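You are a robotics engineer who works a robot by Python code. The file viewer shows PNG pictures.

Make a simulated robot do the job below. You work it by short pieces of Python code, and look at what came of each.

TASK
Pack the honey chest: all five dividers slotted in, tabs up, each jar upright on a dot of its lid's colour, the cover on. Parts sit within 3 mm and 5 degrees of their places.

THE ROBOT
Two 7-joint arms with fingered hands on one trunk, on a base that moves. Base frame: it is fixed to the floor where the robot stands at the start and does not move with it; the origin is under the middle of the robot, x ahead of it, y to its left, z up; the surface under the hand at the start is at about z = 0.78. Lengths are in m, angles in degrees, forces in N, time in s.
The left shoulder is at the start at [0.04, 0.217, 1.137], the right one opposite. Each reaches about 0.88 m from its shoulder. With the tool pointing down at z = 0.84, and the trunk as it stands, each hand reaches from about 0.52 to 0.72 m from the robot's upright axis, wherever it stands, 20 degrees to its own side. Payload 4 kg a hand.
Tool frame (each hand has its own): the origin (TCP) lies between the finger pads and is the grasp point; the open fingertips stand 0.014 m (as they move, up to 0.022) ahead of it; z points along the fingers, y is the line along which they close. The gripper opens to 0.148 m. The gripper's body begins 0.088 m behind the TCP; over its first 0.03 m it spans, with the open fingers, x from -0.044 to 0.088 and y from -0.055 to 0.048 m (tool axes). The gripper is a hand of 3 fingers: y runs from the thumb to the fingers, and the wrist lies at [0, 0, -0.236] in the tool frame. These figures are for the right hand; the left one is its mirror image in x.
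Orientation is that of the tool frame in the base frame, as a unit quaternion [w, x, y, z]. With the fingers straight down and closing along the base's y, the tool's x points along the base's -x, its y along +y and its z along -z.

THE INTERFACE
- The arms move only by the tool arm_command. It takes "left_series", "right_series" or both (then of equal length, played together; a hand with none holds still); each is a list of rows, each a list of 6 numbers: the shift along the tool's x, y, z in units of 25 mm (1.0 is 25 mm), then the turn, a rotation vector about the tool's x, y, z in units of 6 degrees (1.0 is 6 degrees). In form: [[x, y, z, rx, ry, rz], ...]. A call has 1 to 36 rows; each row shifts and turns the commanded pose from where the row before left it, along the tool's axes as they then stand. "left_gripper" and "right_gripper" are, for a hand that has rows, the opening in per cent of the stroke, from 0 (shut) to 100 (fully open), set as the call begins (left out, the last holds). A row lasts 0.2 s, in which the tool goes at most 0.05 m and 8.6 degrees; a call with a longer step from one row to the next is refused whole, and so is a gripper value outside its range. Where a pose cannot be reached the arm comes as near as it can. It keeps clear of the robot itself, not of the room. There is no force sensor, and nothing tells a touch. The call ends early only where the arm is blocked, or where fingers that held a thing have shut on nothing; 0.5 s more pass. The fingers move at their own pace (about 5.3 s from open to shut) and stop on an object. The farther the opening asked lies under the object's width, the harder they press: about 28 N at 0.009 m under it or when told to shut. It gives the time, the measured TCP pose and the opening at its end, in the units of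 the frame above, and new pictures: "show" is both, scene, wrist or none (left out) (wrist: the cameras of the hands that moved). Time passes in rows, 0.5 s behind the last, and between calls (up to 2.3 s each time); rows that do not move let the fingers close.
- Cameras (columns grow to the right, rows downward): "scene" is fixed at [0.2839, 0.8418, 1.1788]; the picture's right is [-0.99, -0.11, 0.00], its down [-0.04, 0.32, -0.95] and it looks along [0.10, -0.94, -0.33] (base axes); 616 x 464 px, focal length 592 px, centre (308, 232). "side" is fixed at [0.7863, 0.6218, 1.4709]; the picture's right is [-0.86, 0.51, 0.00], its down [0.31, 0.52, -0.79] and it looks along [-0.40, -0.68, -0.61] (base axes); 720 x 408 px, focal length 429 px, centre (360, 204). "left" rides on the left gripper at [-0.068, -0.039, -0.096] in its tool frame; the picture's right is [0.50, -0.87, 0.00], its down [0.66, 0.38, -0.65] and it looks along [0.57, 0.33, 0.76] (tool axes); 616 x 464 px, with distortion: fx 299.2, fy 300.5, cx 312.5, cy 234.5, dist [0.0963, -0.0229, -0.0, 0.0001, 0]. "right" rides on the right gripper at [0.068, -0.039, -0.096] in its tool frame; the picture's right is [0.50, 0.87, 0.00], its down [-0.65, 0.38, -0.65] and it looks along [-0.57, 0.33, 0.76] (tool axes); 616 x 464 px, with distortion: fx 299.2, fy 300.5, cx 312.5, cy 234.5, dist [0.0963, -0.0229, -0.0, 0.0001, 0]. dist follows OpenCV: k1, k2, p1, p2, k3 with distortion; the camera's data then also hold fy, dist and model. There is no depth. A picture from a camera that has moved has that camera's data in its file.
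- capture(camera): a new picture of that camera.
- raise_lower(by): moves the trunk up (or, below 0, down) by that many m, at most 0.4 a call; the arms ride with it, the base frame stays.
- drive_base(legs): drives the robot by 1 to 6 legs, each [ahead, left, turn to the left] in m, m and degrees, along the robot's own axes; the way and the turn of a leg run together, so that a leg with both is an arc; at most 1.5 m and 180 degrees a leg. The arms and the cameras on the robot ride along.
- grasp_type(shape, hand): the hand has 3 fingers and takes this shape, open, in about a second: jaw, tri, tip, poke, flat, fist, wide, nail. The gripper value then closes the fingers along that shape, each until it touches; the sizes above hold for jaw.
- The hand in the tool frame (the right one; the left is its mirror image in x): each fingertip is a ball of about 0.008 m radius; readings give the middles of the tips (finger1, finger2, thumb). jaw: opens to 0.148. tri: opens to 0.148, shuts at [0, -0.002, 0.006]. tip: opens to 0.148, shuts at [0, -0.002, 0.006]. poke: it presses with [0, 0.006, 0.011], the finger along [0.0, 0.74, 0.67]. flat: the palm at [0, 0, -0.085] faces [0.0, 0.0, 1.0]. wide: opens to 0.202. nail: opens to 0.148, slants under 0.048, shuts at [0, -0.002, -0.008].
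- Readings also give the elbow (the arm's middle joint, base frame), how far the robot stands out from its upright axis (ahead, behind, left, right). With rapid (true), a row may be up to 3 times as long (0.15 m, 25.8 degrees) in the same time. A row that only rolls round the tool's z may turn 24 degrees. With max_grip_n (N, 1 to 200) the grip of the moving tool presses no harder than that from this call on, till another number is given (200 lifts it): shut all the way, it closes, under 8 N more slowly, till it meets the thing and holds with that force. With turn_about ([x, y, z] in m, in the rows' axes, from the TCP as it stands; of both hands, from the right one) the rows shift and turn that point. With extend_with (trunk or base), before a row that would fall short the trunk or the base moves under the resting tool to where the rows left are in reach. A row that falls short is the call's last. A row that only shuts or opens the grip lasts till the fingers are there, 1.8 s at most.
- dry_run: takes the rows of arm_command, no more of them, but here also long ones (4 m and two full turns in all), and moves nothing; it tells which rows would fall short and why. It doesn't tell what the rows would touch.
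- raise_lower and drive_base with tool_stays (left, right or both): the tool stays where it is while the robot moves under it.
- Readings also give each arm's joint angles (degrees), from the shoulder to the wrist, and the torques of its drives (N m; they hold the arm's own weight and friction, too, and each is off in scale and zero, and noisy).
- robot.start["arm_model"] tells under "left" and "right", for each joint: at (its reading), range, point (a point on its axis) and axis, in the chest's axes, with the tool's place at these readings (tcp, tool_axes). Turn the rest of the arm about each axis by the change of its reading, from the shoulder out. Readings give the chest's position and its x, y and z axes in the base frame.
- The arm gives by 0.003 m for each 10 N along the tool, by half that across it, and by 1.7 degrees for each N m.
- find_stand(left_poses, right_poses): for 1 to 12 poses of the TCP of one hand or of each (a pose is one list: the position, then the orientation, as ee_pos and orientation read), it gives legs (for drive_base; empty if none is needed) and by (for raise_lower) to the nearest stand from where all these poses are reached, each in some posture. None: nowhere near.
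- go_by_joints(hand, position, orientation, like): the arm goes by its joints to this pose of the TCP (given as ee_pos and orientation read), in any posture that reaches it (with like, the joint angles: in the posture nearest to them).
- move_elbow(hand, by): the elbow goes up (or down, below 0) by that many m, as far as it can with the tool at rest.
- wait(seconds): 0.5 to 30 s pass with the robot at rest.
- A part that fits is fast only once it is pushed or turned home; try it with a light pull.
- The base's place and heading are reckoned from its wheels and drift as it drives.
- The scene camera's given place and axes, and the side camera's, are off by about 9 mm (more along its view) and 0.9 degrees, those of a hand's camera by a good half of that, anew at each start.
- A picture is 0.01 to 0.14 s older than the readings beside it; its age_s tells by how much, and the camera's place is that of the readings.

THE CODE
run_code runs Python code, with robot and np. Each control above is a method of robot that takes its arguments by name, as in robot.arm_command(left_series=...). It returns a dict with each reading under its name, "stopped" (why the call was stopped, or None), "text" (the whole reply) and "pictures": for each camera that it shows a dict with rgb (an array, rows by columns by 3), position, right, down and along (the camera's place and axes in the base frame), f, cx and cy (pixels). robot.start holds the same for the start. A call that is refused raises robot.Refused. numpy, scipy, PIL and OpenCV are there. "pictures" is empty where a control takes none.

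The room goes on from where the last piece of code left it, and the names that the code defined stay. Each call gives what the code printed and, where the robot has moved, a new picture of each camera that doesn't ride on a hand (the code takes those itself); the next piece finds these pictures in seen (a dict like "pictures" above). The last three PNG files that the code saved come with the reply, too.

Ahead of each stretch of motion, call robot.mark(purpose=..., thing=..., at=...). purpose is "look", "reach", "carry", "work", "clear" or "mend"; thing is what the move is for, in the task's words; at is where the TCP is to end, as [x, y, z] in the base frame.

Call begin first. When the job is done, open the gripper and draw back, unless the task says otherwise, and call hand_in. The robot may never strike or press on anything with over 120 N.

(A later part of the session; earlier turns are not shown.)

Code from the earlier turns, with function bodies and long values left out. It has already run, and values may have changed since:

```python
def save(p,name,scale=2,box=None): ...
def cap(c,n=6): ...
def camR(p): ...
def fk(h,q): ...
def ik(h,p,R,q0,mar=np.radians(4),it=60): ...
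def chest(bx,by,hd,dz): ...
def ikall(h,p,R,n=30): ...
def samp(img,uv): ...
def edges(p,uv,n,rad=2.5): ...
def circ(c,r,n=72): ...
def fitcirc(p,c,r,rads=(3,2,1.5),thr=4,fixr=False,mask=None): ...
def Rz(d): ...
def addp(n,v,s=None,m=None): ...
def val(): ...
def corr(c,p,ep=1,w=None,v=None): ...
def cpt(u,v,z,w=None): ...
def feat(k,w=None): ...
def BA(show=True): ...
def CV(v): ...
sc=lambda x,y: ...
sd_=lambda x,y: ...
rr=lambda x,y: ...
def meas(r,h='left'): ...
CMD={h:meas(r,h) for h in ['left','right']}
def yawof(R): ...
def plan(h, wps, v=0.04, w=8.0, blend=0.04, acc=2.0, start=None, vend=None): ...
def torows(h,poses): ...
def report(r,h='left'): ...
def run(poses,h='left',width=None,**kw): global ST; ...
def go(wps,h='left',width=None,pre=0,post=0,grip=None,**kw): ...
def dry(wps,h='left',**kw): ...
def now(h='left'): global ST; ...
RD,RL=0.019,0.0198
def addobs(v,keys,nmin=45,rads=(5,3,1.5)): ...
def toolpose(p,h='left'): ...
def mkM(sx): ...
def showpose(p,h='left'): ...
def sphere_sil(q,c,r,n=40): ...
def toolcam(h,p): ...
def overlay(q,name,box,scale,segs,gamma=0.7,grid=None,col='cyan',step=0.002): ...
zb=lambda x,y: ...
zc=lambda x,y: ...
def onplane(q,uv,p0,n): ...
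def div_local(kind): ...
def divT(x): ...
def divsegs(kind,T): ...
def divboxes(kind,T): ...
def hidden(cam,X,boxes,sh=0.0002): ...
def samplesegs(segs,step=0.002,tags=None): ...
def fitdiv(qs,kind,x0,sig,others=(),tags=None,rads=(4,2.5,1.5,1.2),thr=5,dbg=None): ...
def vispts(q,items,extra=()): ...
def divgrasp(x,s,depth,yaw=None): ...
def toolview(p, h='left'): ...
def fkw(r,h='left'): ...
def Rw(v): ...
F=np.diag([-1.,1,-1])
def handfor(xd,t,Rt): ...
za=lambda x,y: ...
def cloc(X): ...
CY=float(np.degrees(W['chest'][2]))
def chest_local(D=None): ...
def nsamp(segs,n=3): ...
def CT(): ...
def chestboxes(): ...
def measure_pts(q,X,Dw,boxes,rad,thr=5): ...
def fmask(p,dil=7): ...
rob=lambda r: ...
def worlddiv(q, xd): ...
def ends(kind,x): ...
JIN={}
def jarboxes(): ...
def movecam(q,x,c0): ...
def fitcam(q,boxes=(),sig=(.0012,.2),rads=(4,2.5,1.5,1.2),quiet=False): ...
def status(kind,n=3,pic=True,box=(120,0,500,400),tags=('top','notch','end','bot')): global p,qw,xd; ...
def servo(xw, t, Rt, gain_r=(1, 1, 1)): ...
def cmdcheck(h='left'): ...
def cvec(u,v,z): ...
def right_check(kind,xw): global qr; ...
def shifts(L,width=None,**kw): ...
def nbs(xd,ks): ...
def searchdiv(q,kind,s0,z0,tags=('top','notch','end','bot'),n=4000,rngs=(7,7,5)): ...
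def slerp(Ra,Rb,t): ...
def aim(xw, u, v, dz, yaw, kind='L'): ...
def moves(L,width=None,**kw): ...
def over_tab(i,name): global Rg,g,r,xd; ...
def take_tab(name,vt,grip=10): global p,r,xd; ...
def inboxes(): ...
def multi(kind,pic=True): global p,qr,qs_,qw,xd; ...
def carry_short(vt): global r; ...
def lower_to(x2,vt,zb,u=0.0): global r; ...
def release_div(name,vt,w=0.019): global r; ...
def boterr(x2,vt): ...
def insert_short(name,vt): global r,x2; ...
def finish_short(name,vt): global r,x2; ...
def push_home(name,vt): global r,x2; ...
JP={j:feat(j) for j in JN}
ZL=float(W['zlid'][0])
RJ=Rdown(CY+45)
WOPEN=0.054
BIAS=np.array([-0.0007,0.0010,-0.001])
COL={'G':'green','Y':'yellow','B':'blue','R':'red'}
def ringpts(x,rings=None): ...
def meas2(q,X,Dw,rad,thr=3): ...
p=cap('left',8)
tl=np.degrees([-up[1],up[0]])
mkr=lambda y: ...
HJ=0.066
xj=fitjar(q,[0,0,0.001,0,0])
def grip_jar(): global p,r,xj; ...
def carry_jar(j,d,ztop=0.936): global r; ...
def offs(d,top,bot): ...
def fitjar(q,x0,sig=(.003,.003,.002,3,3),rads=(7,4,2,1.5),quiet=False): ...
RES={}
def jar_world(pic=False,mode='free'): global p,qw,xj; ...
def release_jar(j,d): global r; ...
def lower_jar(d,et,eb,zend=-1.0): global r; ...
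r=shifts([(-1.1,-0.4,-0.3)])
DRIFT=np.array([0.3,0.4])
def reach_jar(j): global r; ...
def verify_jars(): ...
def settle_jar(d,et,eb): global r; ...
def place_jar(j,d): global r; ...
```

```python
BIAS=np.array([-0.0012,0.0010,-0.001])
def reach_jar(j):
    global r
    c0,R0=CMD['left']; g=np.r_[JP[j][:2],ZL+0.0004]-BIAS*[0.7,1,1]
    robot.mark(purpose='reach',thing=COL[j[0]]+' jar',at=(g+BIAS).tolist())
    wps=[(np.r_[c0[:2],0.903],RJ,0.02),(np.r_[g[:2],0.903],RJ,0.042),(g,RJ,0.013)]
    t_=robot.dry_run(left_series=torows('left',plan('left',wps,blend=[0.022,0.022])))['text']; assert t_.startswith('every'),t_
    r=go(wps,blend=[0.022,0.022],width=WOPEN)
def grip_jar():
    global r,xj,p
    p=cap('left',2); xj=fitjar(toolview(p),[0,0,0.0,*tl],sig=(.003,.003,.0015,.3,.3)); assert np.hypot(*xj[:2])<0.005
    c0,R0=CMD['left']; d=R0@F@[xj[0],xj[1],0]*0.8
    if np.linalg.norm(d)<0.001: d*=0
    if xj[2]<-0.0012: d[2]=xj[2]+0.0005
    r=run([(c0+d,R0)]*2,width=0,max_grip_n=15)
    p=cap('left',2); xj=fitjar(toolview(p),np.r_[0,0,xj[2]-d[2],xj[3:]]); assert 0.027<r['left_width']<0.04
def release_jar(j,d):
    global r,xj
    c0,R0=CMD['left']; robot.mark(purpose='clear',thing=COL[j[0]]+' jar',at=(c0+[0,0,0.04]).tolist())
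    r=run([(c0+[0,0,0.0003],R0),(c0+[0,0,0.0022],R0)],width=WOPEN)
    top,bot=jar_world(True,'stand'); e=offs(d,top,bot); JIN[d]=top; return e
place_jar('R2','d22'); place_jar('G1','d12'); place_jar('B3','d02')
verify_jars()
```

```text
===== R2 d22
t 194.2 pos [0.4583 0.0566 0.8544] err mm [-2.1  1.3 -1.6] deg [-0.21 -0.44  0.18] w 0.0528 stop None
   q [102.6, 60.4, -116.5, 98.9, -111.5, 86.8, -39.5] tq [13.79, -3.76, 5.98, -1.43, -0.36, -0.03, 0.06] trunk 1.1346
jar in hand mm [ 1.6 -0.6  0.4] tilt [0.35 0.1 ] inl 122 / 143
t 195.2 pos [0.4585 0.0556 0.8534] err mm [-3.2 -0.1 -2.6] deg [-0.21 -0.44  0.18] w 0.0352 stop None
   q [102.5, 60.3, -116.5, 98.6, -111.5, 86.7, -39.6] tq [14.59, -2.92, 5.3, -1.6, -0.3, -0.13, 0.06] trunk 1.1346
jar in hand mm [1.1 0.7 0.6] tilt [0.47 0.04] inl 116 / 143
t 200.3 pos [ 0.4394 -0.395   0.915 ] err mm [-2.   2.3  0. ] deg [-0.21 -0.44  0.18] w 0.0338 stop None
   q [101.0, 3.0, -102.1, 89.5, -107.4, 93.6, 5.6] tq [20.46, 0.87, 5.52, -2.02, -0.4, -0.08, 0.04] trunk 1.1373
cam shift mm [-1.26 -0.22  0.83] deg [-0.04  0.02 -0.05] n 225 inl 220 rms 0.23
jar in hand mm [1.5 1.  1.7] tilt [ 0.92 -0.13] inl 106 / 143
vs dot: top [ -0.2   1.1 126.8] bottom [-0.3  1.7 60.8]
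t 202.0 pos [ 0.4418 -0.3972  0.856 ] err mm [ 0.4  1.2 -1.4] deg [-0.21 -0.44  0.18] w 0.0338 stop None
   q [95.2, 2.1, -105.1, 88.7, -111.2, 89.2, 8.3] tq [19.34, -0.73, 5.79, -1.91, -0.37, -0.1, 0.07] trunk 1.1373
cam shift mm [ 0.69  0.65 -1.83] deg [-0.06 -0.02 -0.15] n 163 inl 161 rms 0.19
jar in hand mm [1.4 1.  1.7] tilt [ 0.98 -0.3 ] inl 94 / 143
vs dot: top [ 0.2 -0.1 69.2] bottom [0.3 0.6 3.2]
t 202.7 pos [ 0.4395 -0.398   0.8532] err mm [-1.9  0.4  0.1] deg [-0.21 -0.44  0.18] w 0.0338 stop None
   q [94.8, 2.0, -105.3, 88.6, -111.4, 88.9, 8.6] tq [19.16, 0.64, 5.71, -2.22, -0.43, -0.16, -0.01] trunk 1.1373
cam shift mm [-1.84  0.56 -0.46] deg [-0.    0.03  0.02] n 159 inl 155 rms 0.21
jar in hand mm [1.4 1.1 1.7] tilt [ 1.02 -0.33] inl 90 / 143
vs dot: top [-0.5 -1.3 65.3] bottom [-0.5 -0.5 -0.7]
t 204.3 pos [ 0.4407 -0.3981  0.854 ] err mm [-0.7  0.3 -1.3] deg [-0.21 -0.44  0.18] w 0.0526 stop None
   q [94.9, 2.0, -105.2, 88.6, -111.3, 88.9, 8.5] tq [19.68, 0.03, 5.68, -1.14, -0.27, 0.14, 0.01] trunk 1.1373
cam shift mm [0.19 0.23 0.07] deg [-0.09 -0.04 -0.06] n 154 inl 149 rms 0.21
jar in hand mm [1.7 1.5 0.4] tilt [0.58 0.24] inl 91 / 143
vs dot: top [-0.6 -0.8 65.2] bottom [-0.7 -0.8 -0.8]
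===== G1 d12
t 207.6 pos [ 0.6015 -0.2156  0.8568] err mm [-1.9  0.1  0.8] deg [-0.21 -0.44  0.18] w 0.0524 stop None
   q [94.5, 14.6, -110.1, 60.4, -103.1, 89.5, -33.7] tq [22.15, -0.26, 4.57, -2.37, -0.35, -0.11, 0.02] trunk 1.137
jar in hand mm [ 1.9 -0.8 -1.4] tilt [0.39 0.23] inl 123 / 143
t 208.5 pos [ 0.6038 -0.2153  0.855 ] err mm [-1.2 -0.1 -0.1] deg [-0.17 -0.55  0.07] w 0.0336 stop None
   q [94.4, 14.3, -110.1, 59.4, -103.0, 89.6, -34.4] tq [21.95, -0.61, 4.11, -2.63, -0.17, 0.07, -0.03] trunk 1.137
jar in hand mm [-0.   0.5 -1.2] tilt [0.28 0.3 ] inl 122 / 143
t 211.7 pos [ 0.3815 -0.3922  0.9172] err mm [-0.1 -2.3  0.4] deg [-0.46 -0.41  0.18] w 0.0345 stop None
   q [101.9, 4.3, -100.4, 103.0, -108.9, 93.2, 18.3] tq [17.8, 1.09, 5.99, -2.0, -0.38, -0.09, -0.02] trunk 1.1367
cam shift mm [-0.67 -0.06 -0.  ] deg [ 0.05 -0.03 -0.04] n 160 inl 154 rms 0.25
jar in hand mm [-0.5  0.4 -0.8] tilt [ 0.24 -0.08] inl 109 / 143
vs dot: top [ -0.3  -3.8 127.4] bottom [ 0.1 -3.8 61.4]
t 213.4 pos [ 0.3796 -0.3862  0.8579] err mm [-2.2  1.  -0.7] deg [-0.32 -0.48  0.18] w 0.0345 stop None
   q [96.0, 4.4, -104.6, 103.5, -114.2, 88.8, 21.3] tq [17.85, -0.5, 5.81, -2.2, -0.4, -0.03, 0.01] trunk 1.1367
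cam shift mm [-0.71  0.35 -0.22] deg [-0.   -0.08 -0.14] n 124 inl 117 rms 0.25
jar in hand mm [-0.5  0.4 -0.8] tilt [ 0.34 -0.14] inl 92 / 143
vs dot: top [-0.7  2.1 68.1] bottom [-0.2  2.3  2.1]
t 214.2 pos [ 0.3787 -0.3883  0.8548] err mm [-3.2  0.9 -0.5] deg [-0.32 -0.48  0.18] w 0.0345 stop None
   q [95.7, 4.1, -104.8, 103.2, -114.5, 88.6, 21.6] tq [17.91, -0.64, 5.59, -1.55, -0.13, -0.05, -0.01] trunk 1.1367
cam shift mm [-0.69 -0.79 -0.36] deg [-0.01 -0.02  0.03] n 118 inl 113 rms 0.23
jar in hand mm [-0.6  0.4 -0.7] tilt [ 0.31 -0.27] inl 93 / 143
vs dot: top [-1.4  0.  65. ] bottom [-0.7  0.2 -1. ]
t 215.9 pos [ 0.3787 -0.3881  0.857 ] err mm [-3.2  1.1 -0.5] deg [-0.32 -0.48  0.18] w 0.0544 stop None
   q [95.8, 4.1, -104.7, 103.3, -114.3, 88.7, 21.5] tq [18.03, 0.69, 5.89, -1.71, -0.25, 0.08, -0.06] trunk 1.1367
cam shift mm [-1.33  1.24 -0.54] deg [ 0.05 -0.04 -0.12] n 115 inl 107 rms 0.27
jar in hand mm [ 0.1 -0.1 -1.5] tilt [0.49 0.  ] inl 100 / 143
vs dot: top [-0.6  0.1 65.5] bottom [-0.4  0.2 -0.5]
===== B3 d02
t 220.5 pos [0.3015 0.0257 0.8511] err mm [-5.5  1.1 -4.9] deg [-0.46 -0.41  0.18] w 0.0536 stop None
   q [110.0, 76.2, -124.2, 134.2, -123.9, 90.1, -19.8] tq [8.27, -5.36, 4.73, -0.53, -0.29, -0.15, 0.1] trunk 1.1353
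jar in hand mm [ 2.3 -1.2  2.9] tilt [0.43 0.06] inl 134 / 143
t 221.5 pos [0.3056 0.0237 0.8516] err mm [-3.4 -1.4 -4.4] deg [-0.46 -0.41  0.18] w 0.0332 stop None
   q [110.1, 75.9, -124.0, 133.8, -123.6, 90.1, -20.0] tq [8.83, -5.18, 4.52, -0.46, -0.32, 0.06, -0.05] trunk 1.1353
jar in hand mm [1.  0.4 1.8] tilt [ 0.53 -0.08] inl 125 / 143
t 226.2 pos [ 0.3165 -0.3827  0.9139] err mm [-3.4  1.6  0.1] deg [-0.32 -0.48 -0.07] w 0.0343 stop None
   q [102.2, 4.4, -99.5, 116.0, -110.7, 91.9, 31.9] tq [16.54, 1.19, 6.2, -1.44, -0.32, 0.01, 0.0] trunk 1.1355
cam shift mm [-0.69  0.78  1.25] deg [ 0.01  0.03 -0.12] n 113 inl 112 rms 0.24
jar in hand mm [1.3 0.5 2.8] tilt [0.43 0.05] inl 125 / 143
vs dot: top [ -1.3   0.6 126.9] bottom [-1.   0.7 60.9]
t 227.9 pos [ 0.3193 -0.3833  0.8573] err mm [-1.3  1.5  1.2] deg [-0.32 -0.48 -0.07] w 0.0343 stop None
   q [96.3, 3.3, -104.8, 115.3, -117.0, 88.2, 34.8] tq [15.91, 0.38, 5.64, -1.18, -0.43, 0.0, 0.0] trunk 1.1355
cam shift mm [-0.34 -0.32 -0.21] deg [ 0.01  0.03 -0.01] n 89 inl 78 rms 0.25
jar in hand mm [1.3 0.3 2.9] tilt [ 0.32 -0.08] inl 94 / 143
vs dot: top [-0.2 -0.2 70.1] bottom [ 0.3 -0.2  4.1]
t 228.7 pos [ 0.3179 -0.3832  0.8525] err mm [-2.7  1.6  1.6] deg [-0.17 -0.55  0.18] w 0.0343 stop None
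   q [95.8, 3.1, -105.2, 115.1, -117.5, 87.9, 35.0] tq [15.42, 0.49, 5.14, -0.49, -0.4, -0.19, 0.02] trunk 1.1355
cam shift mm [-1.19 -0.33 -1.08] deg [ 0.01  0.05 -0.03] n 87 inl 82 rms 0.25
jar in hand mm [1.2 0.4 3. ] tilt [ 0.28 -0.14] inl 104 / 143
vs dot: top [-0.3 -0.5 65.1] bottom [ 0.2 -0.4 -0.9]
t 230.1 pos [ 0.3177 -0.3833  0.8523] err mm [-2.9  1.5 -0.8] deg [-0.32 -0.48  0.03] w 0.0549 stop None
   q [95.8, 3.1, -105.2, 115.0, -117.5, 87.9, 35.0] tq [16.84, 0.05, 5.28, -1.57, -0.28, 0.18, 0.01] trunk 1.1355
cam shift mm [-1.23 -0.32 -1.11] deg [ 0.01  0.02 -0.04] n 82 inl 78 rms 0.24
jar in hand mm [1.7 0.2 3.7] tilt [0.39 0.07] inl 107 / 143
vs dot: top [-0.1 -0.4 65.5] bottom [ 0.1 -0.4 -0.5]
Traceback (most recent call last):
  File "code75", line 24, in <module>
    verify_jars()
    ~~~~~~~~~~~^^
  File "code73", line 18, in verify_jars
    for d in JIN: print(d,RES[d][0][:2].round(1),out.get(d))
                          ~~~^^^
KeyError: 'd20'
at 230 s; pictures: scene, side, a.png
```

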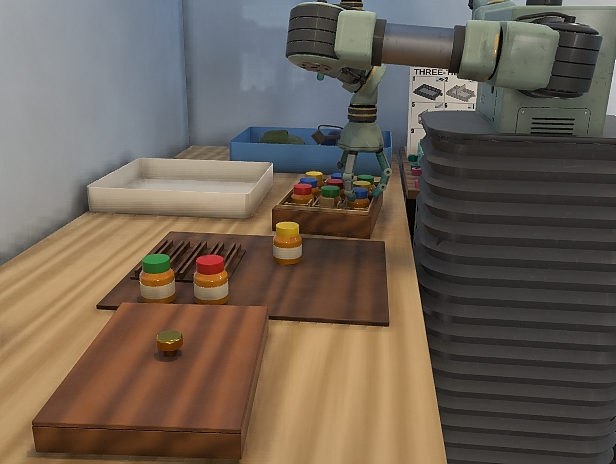

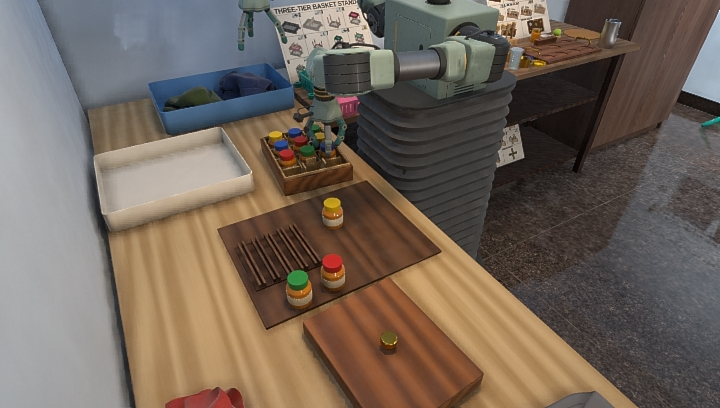

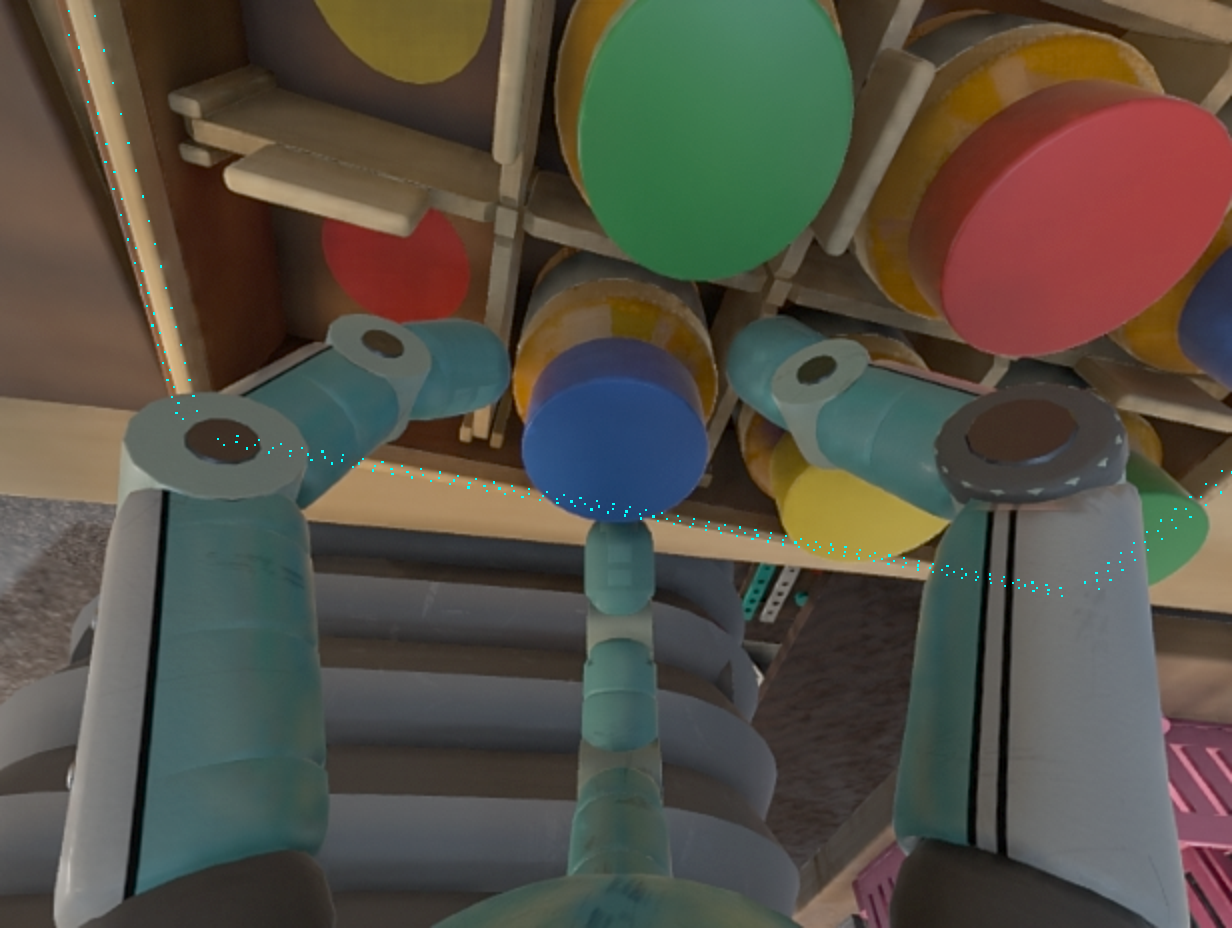

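```python
import inspect
ps=cap('scene',2); pd=cap('side',2); pl=cap('left',2)
save(ps,'a.png'); save(pd,'b.png'); save(pl,'c.png')
```

```text
at 230 s; pictures: a.png, b.png, c.png
```

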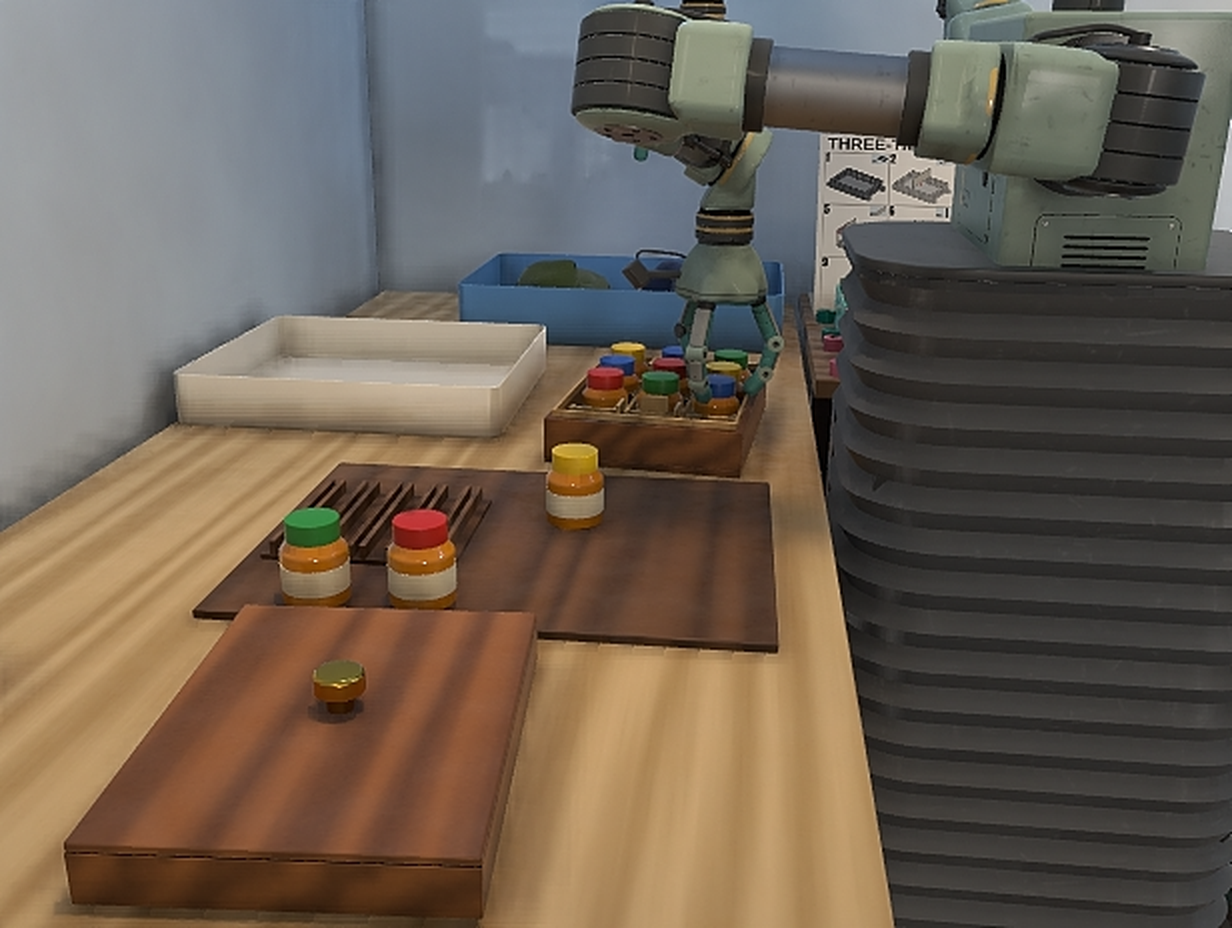

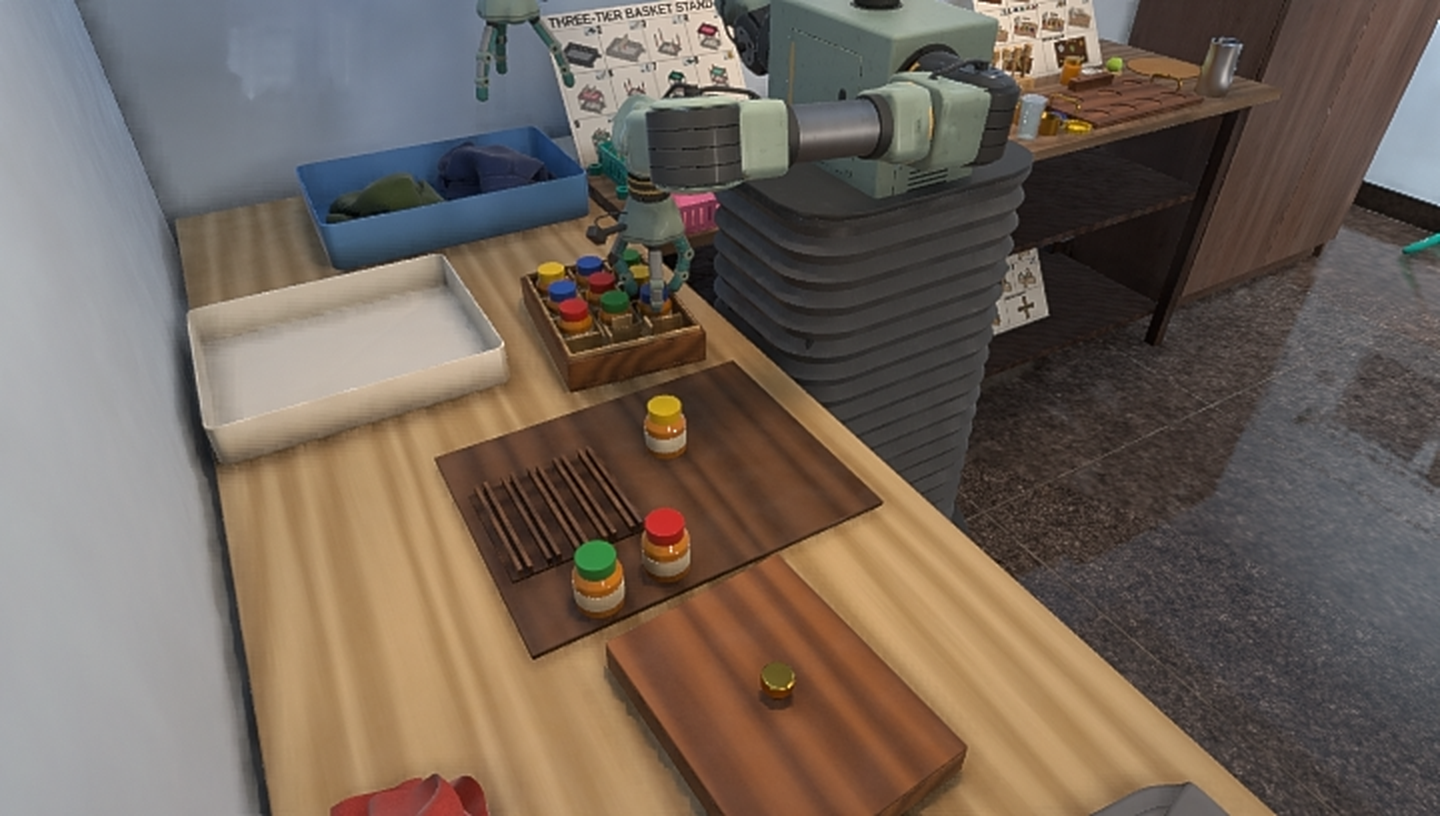

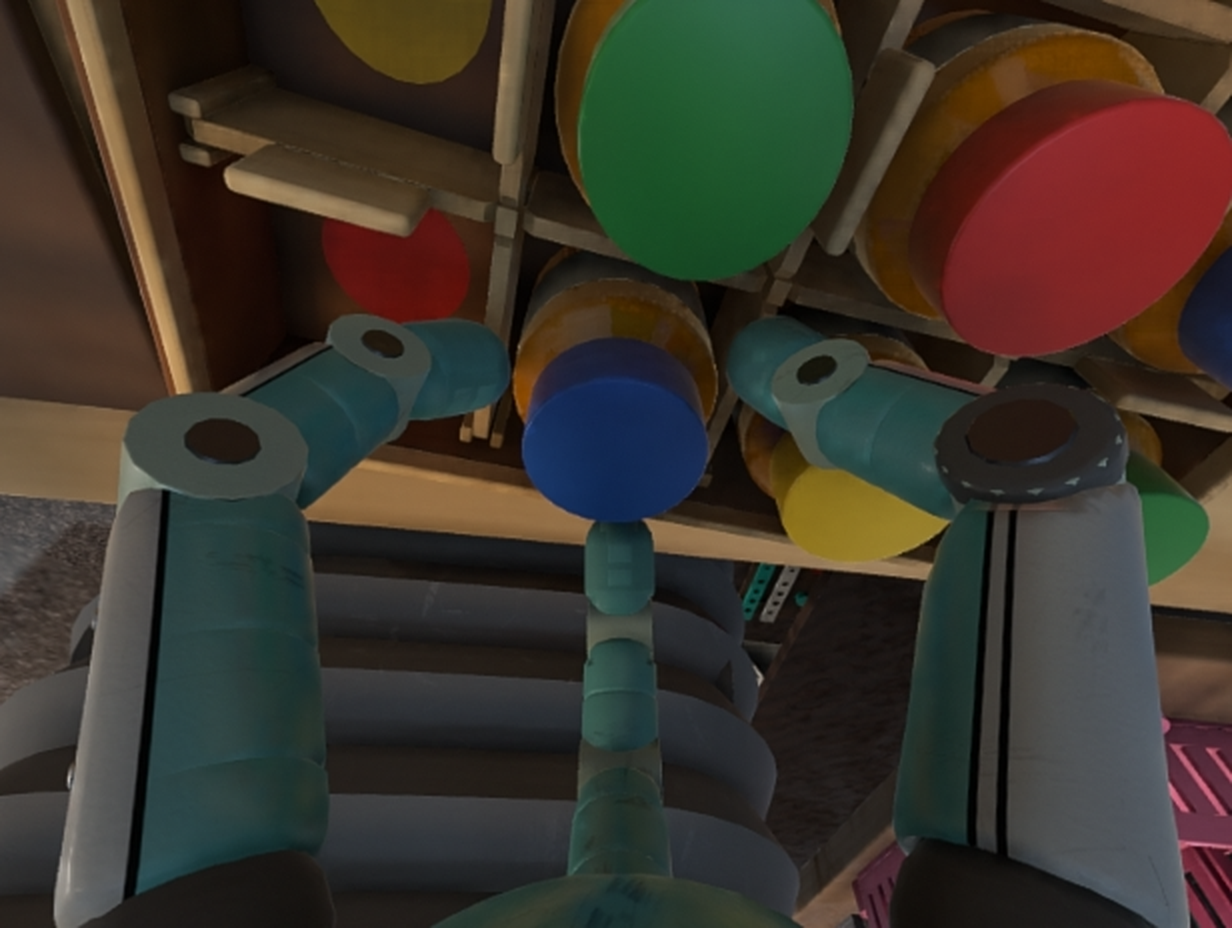

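```python
place_jar('G3','d23')
save(cap('left',2),'c.png',1.5)
```

```text
===== G3 d23
t 235.3 pos [0.5998 0.0628 0.8549] err mm [-4.7  2.1 -1.1] deg [-0.32 -0.48  0.07] w 0.0539 stop None
   q [95.9, 37.8, -116.1, 52.4, -98.1, 88.9, -65.7] tq [20.95, -1.73, 3.89, -2.32, -0.39, -0.18, 0.08] trunk 1.1369
jar in hand mm [ 1.7 -3.  -0.5] tilt [0.28 0.14] inl 123 / 143
t 236.3 pos [0.6024 0.0619 0.856 ] err mm [-4.7  2.3  0. ] deg [-0.32 -0.48  0.07] w 0.0351 stop None
   q [95.8, 37.2, -116.1, 51.3, -97.9, 89.2, -66.3] tq [20.03, -1.68, 3.56, -2.96, -0.34, 0.01, -0.02] trunk 1.1369
jar in hand mm [ 0.5 -0.  -1.5] tilt [0.37 0.11] inl 115 / 143
t 240.9 pos [ 0.4465 -0.3324  0.9165] err mm [-1.3  3.2 -0.6] deg [-0.32 -0.48  0.07] w 0.0347 stop None
   q [103.9, 11.7, -105.8, 96.7, -104.7, 89.9, 4.4] tq [19.5, 0.19, 5.52, -2.88, -0.2, 0.01, -0.05] trunk 1.1356
cam shift mm [ 0.05  0.48 -0.89] deg [ 0.04  0.05 -0.08] n 170 inl 163 rms 0.24
jar in hand mm [ 0.2 -0.2 -0.9] tilt [ 1.27 -0.9 ] inl 95 / 143
vs dot: top [ -0.3   0.9 126. ] bottom [-0.1  2.4 60.1]
t 242.5 pos [ 0.4463 -0.3374  0.86  ] err mm [-1.4 -0.3 -0.3] deg [-0.32 -0.48  0.07] w 0.0347 stop None
   q [98.2, 10.6, -108.4, 96.0, -108.9, 85.6, 7.8] tq [19.04, -0.73, 5.77, -2.12, -0.4, -0.07, 0.06] trunk 1.1356
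cam shift mm [-1.05 -0.87 -0.89] deg [ 0.02 -0.08 -0.03] n 138 inl 133 rms 0.21
jar in hand mm [ 0.1 -0.3 -0.9] tilt [ 1.45 -0.91] inl 86 / 143
vs dot: top [-0.6 -2.6 70.2] bottom [-0.4 -0.8  4.2]
t 243.2 pos [ 0.4471 -0.3349  0.8548] err mm [-1.1  1.3 -0.1] deg [-0.39 -0.62  0.07] w 0.0347 stop None
   q [97.7, 10.8, -108.7, 96.1, -109.4, 85.1, 8.0] tq [17.64, -0.13, 5.27, -1.33, -0.32, -0.19, 0.05] trunk 1.1357
cam shift mm [-1.3   0.96  0.29] deg [ 0.07 -0.04 -0.05] n 134 inl 130 rms 0.20
jar in hand mm [ 0.1 -0.3 -0.9] tilt [ 1.4  -0.86] inl 80 / 143
vs dot: top [-0.2 -1.1 65.3] bottom [-0.   0.5 -0.6]
t 244.9 pos [ 0.4462 -0.3356  0.8578] err mm [-2.   0.6  0.7] deg [-0.32 -0.48  0.07] w 0.0554 stop None
   q [97.8, 10.7, -108.6, 96.0, -109.2, 85.2, 7.8] tq [19.22, -0.14, 5.28, -1.69, -0.35, 0.06, 0.04] trunk 1.1356
cam shift mm [-0.8  -0.44 -0.51] deg [-0.02 -0.08 -0.05] n 147 inl 139 rms 0.21
jar in hand mm [ 1.5  0.8 -1.9] tilt [0.52 0.22] inl 85 / 143
vs dot: top [ 0.1  0.  65.5] bottom [ 0.1  0.1 -0.5]
at 245 s; pictures: scene, side, a.png, c.png
```

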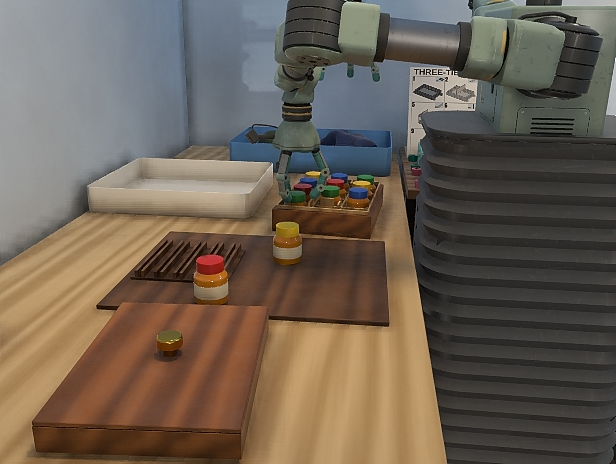

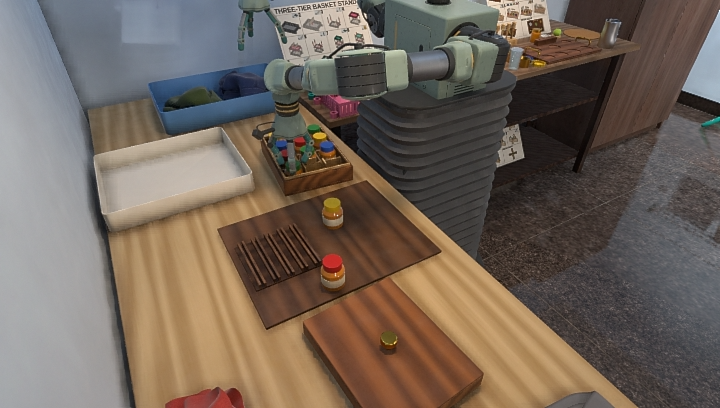

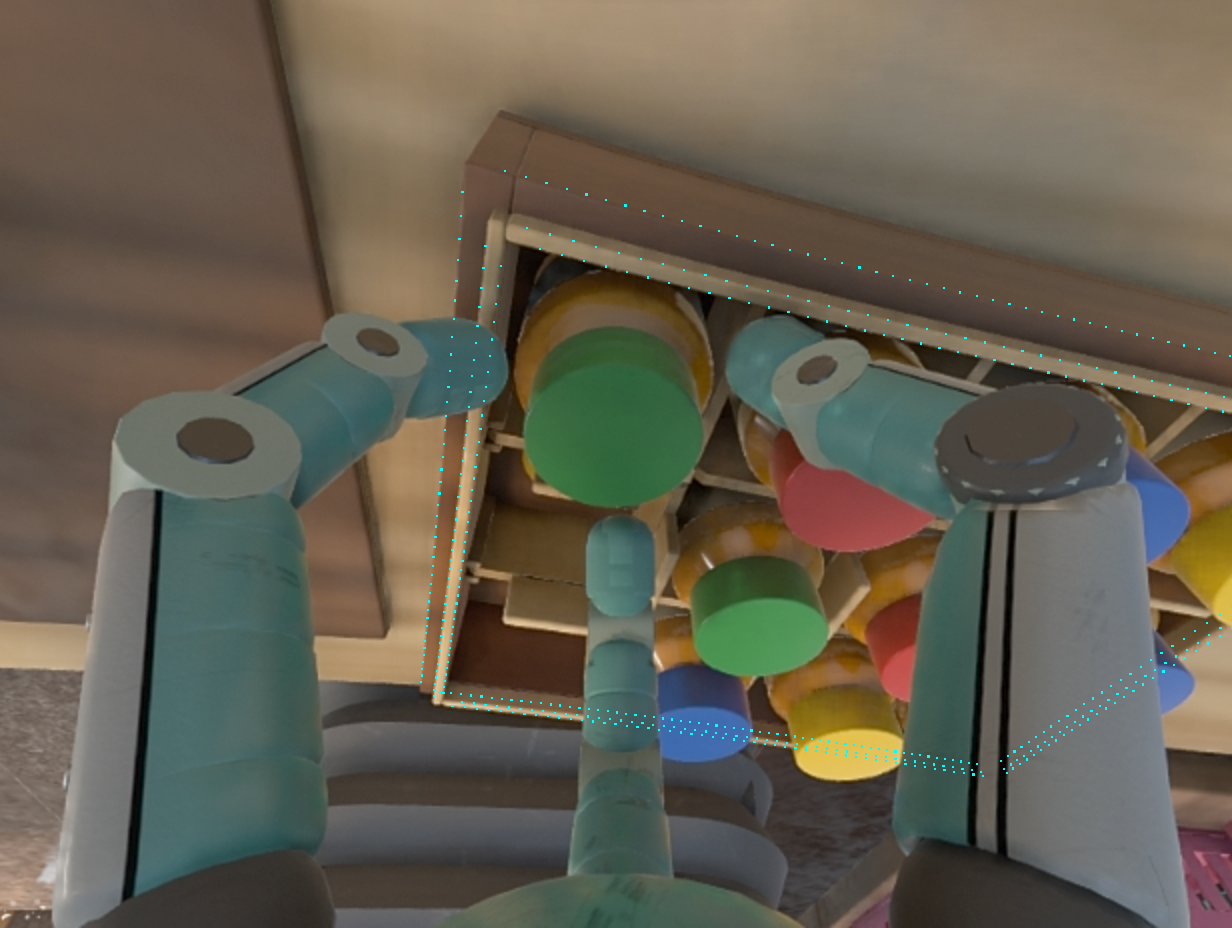

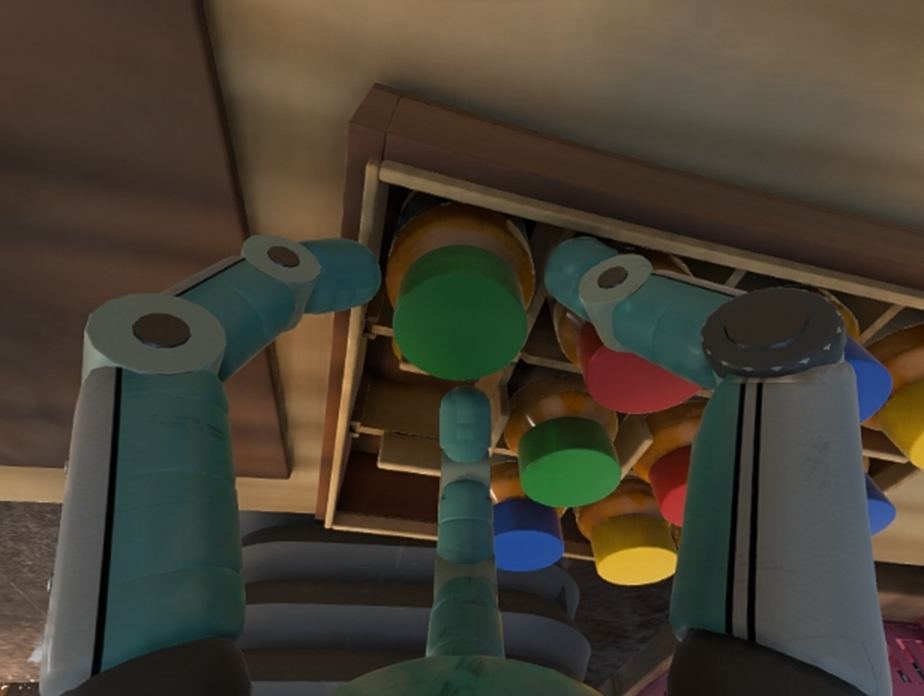

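```python
place_jar('Y3','d13')
```

```text
===== Y3 d13
t 248.0 pos [ 0.4343 -0.1198  0.8554] err mm [-0.9  3.4 -0.6] deg [-0.32 -0.48  0.07] w 0.0548 stop None
   q [101.9, 42.4, -115.3, 112.6, -112.8, 83.3, -6.5] tq [16.59, -1.53, 5.43, -1.23, -0.26, 0.05, 0.03] trunk 1.1355
jar in hand mm [-0.7 -1.8 -0.4] tilt [0.33 0.28] inl 131 / 143
t 248.9 pos [ 0.4336 -0.1213  0.8561] err mm [-2.1  3.3  0.1] deg [-0.32 -0.48  0.07] w 0.0338 stop None
   q [101.8, 42.1, -115.2, 112.6, -112.8, 83.3, -6.3] tq [16.71, -1.68, 4.59, -1.76, -0.05, 0.13, -0.06] trunk 1.1355
jar in hand mm [ 0.3  0.3 -0.6] tilt [0.43 0.16] inl 123 / 143
t 252.0 pos [ 0.3865 -0.3281  0.9147] err mm [-1.   1.2 -1.5] deg [-0.28 -0.59  0.07] w 0.0347 stop None
   q [104.2, 13.6, -104.4, 110.5, -107.4, 89.1, 17.2] tq [17.6, -0.25, 5.89, -2.22, -0.31, -0.12, -0.03] trunk 1.1367
cam shift mm [-1.66  0.39  0.26] deg [ 0.01  0.01 -0.07] n 83 inl 78 rms 0.29
jar in hand mm [-0.   0.4 -0.2] tilt [ 0.58 -0.51] inl 114 / 143
vs dot: top [ -0.4  -0.5 125.2] bottom [ 0.1  0.2 59.2]
t 253.7 pos [ 0.3837 -0.3284  0.8591] err mm [-3.8  1.  -1.1] deg [-0.28 -0.59  0.07] w 0.0348 stop None
   q [98.4, 12.7, -108.0, 110.3, -113.2, 85.2, 20.7] tq [18.28, -0.84, 5.45, -1.02, -0.34, -0.1, 0.0] trunk 1.1367
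cam shift mm [-1.48 -1.22 -1.04] deg [ 0.03 -0.08 -0.05] n 86 inl 78 rms 0.30
jar in hand mm [-0.   0.6 -0.2] tilt [ 0.49 -0.5 ] inl 91 / 143
vs dot: top [-1.4 -0.6 69.1] bottom [-0.7  0.   3.1]
t 254.6 pos [ 0.3878 -0.3272  0.8547] err mm [-0.4  2.2 -1.3] deg [-0.32 -0.48  0.07] w 0.0348 stop None
   q [98.0, 12.8, -108.3, 110.0, -113.5, 84.9, 20.6] tq [17.1, -0.67, 5.51, -1.54, -0.16, 0.06, 0.02] trunk 1.1368
cam shift mm [-0.69  0.43 -0.97] deg [ 0.05 -0.02 -0.14] n 87 inl 79 rms 0.32
jar in hand mm [ 0.1  0.7 -0.1] tilt [ 0.42 -0.31] inl 88 / 143
vs dot: top [-0.   0.5 65.2] bottom [ 0.6  1.  -0.8]
t 256.3 pos [ 0.387  -0.3292  0.8562] err mm [-1.2  0.2 -2. ] deg [-0.32 -0.48  0.07] w 0.0545 stop None
   q [98.2, 12.8, -108.2, 110.0, -113.2, 85.0, 20.5] tq [17.54, 0.52, 4.96, -1.35, -0.32, 0.02, 0.0] trunk 1.1367
cam shift mm [-1.36  0.36 -0.08] deg [ 0.05 -0.04 -0.16] n 89 inl 82 rms 0.27
jar in hand mm [ 1.   0.6 -1.7] tilt [0.34 0.1 ] inl 92 / 143
vs dot: top [ 0.5  0.9 65.5] bottom [ 0.7  0.9 -0.5]
at 256 s; pictures: scene, side, a.png
```

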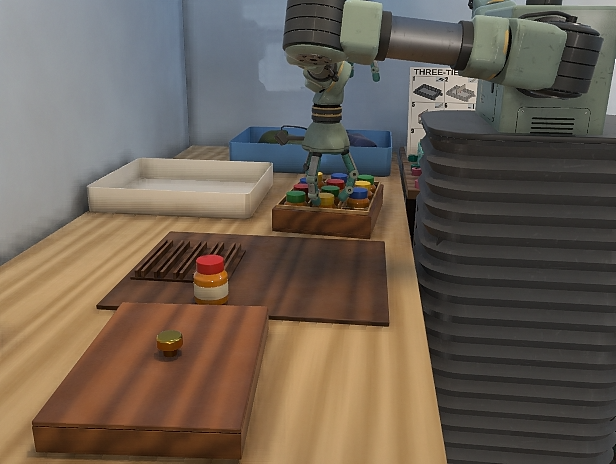

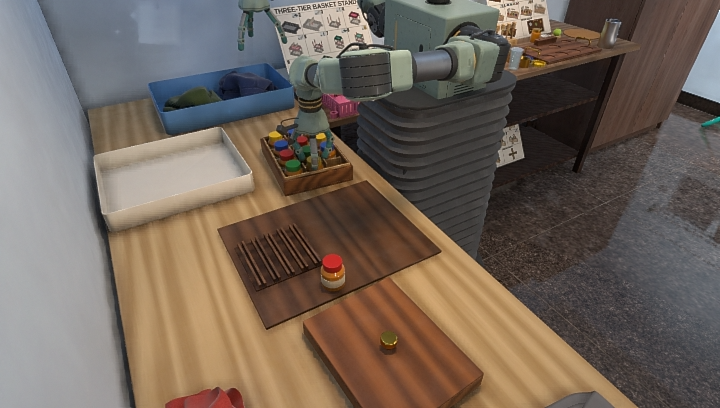

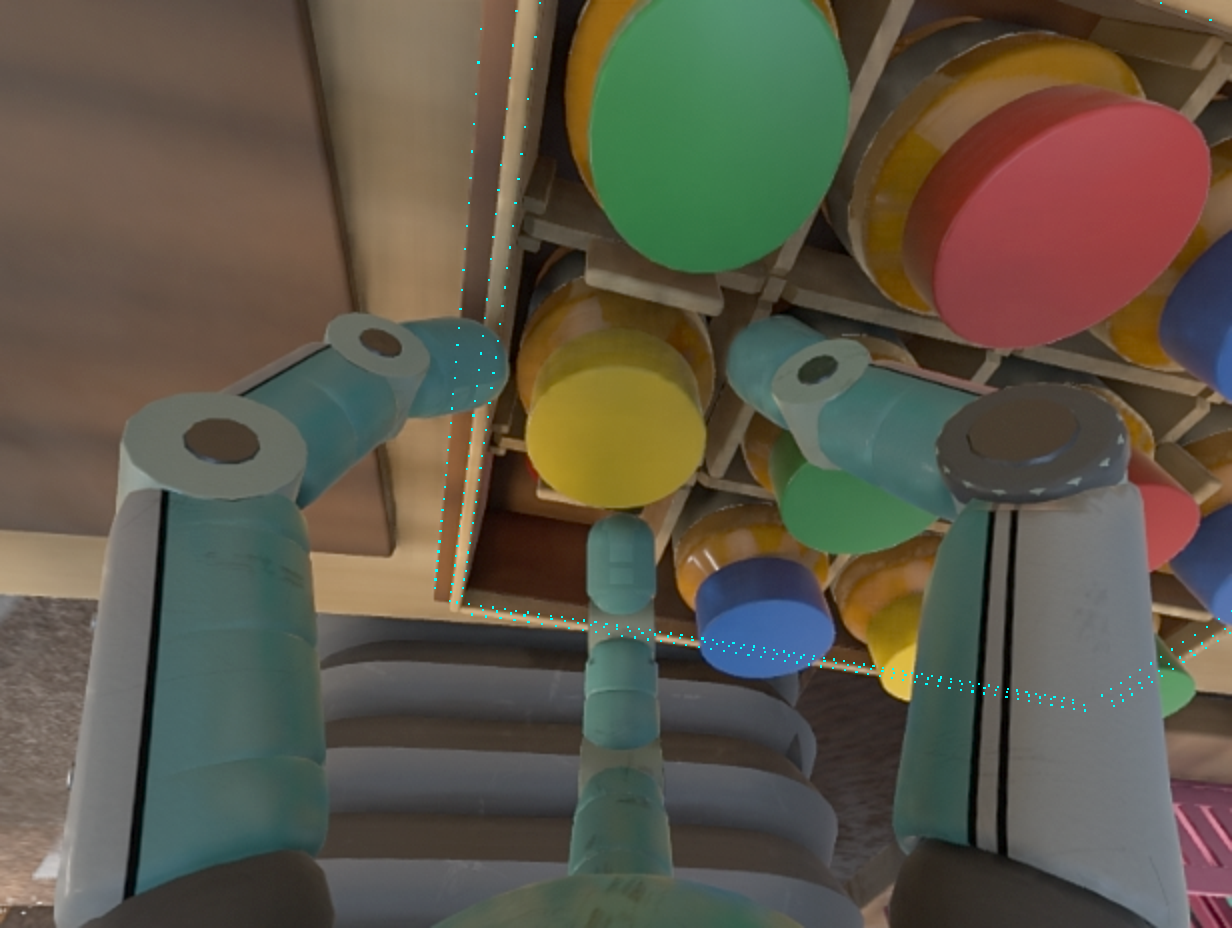

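```python
PCV={c:cap(c,8) for c in ('scene','side')}
j,d='R3','d03'
reach_jar(j); PCV['l1']=cap('left',4); PCV['r1']=r
grip_jar(); PCV['l2']=cap('left',4); PCV['r2']=r
carry_jar(j,d)
et,eb=offs(d,*jar_world(True)); PLAST=cap('left',4)
c0,R0=CMD['left']; e=(0.9*eb+0.1*et)*0.7; dz=3.2-eb[2]; assert np.hypot(*eb[:2])<6 and np.hypot(*(et-eb)[:2])<4 and 55<eb[2]<66
r=go([(c0+cvec(-e[0],-e[1],-6),R0,0.008),(c0+cvec(-e[0],-e[1],dz),R0,0.014)],blend=0.004,acc=1.5)
et,eb=settle_jar(d,*offs(d,*jar_world(True,'held')))
RES[d]=release_jar(j,d)
save(PCV['l1'],'c.png',2)
```

```text
t 260.5 pos [0.5219 0.0566 0.8541] err mm [-3.2  3.2 -1.9] deg [-0.32 -0.48  0.07] w 0.0542 stop None
   q [102.5, 50.6, -120.0, 81.8, -102.8, 83.6, -47.5] tq [17.29, -3.43, 5.45, -1.95, -0.35, 0.09, 0.05] trunk 1.1352
jar in hand mm [ 0.6 -2.7  0.1] tilt [0.39 0.22] inl 123 / 143
t 261.5 pos [0.5238 0.0535 0.8542] err mm [-3.   1.5 -1.8] deg [-0.43 -0.52 -0.07] w 0.0329 stop None
   q [102.4, 50.2, -119.9, 81.6, -102.8, 83.6, -47.3] tq [17.18, -3.11, 4.7, -2.65, -0.29, 0.02, -0.07] trunk 1.1352
jar in hand mm [1.5 0.5 0. ] tilt [0.42 0.37] inl 124 / 143
t 266.4 pos [ 0.3246 -0.3201  0.9156] err mm [-1.5  3.6  0.1] deg [-0.36 -0.37 -0.07] w 0.0353 stop None
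   q [105.2, 13.9, -103.3, 123.2, -109.0, 87.9, 30.3] tq [16.5, 0.14, 5.13, -1.98, -0.23, 0.02, 0.0] trunk 1.1354
cam shift mm [-1.03  0.05  0.64] deg [ 0.03  0.03 -0.04] n 50 inl 47 rms 0.32
jar in hand mm [ 0.9 -0.3  0.8] tilt [ 0.86 -0.23] inl 117 / 143
vs dot: top [  0.5   0.6 126.1] bottom [ 0.6  1.2 60.1]
t 268.1 pos [ 0.3249 -0.3241  0.8568] err mm [-0.7  0.4 -1.9] deg [-0.36 -0.37 -0.07] w 0.0351 stop None
   q [99.0, 12.3, -108.3, 122.8, -116.6, 84.7, 34.3] tq [16.5, -0.58, 5.14, -1.58, -0.36, -0.08, 0.01] trunk 1.1354
cam shift mm [-0.82  0.13  0.57] deg [ 0.06 -0.01 -0.02] n 44 inl 34 rms 0.43
jar in hand mm [ 0.9 -0.5  0.9] tilt [ 0.71 -0.35] inl 88 / 143
vs dot: top [-0.6 -2.  69.4] bottom [-0.4 -1.3  3.4]
t 268.9 pos [ 0.3236 -0.3218  0.8532] err mm [-2.5  1.5 -0.9] deg [-0.25 -0.33  0.18] w 0.0361 stop None
   q [98.6, 12.5, -108.7, 122.9, -117.2, 84.4, 34.5] tq [15.69, -0.74, 4.22, -1.23, -0.36, -0.21, 0.02] trunk 1.1354
cam shift mm [ 0.7   0.73 -0.05] deg [ 0.09 -0.02  0.01] n 46 inl 35 rms 0.42
jar in hand mm [ 0.9 -0.1  1. ] tilt [ 0.61 -0.3 ] inl 94 / 143
vs dot: top [-1.2  0.1 65.6] bottom [-0.8  0.6 -0.4]
t 270.6 pos [ 0.3253 -0.3216  0.8532] err mm [-0.8  1.7 -3.1] deg [-0.21 -0.44  0.18] w 0.0552 stop None
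   q [98.7, 12.5, -108.7, 122.7, -117.0, 84.5, 34.3] tq [16.92, 0.06, 5.84, -1.13, -0.23, 0.05, -0.06] trunk 1.1354
cam shift mm [-0.52 -0.21  0.24] deg [ 0.05 -0.01 -0.04] n 46 inl 38 rms 0.40
jar in hand mm [0.6 0.7 0.1] tilt [0.47 0.18] inl 100 / 143
vs dot: top [-1.   0.1 65.8] bottom [-0.8  0.2 -0.2]
at 271 s; pictures: scene, side, a.png, c.png
```

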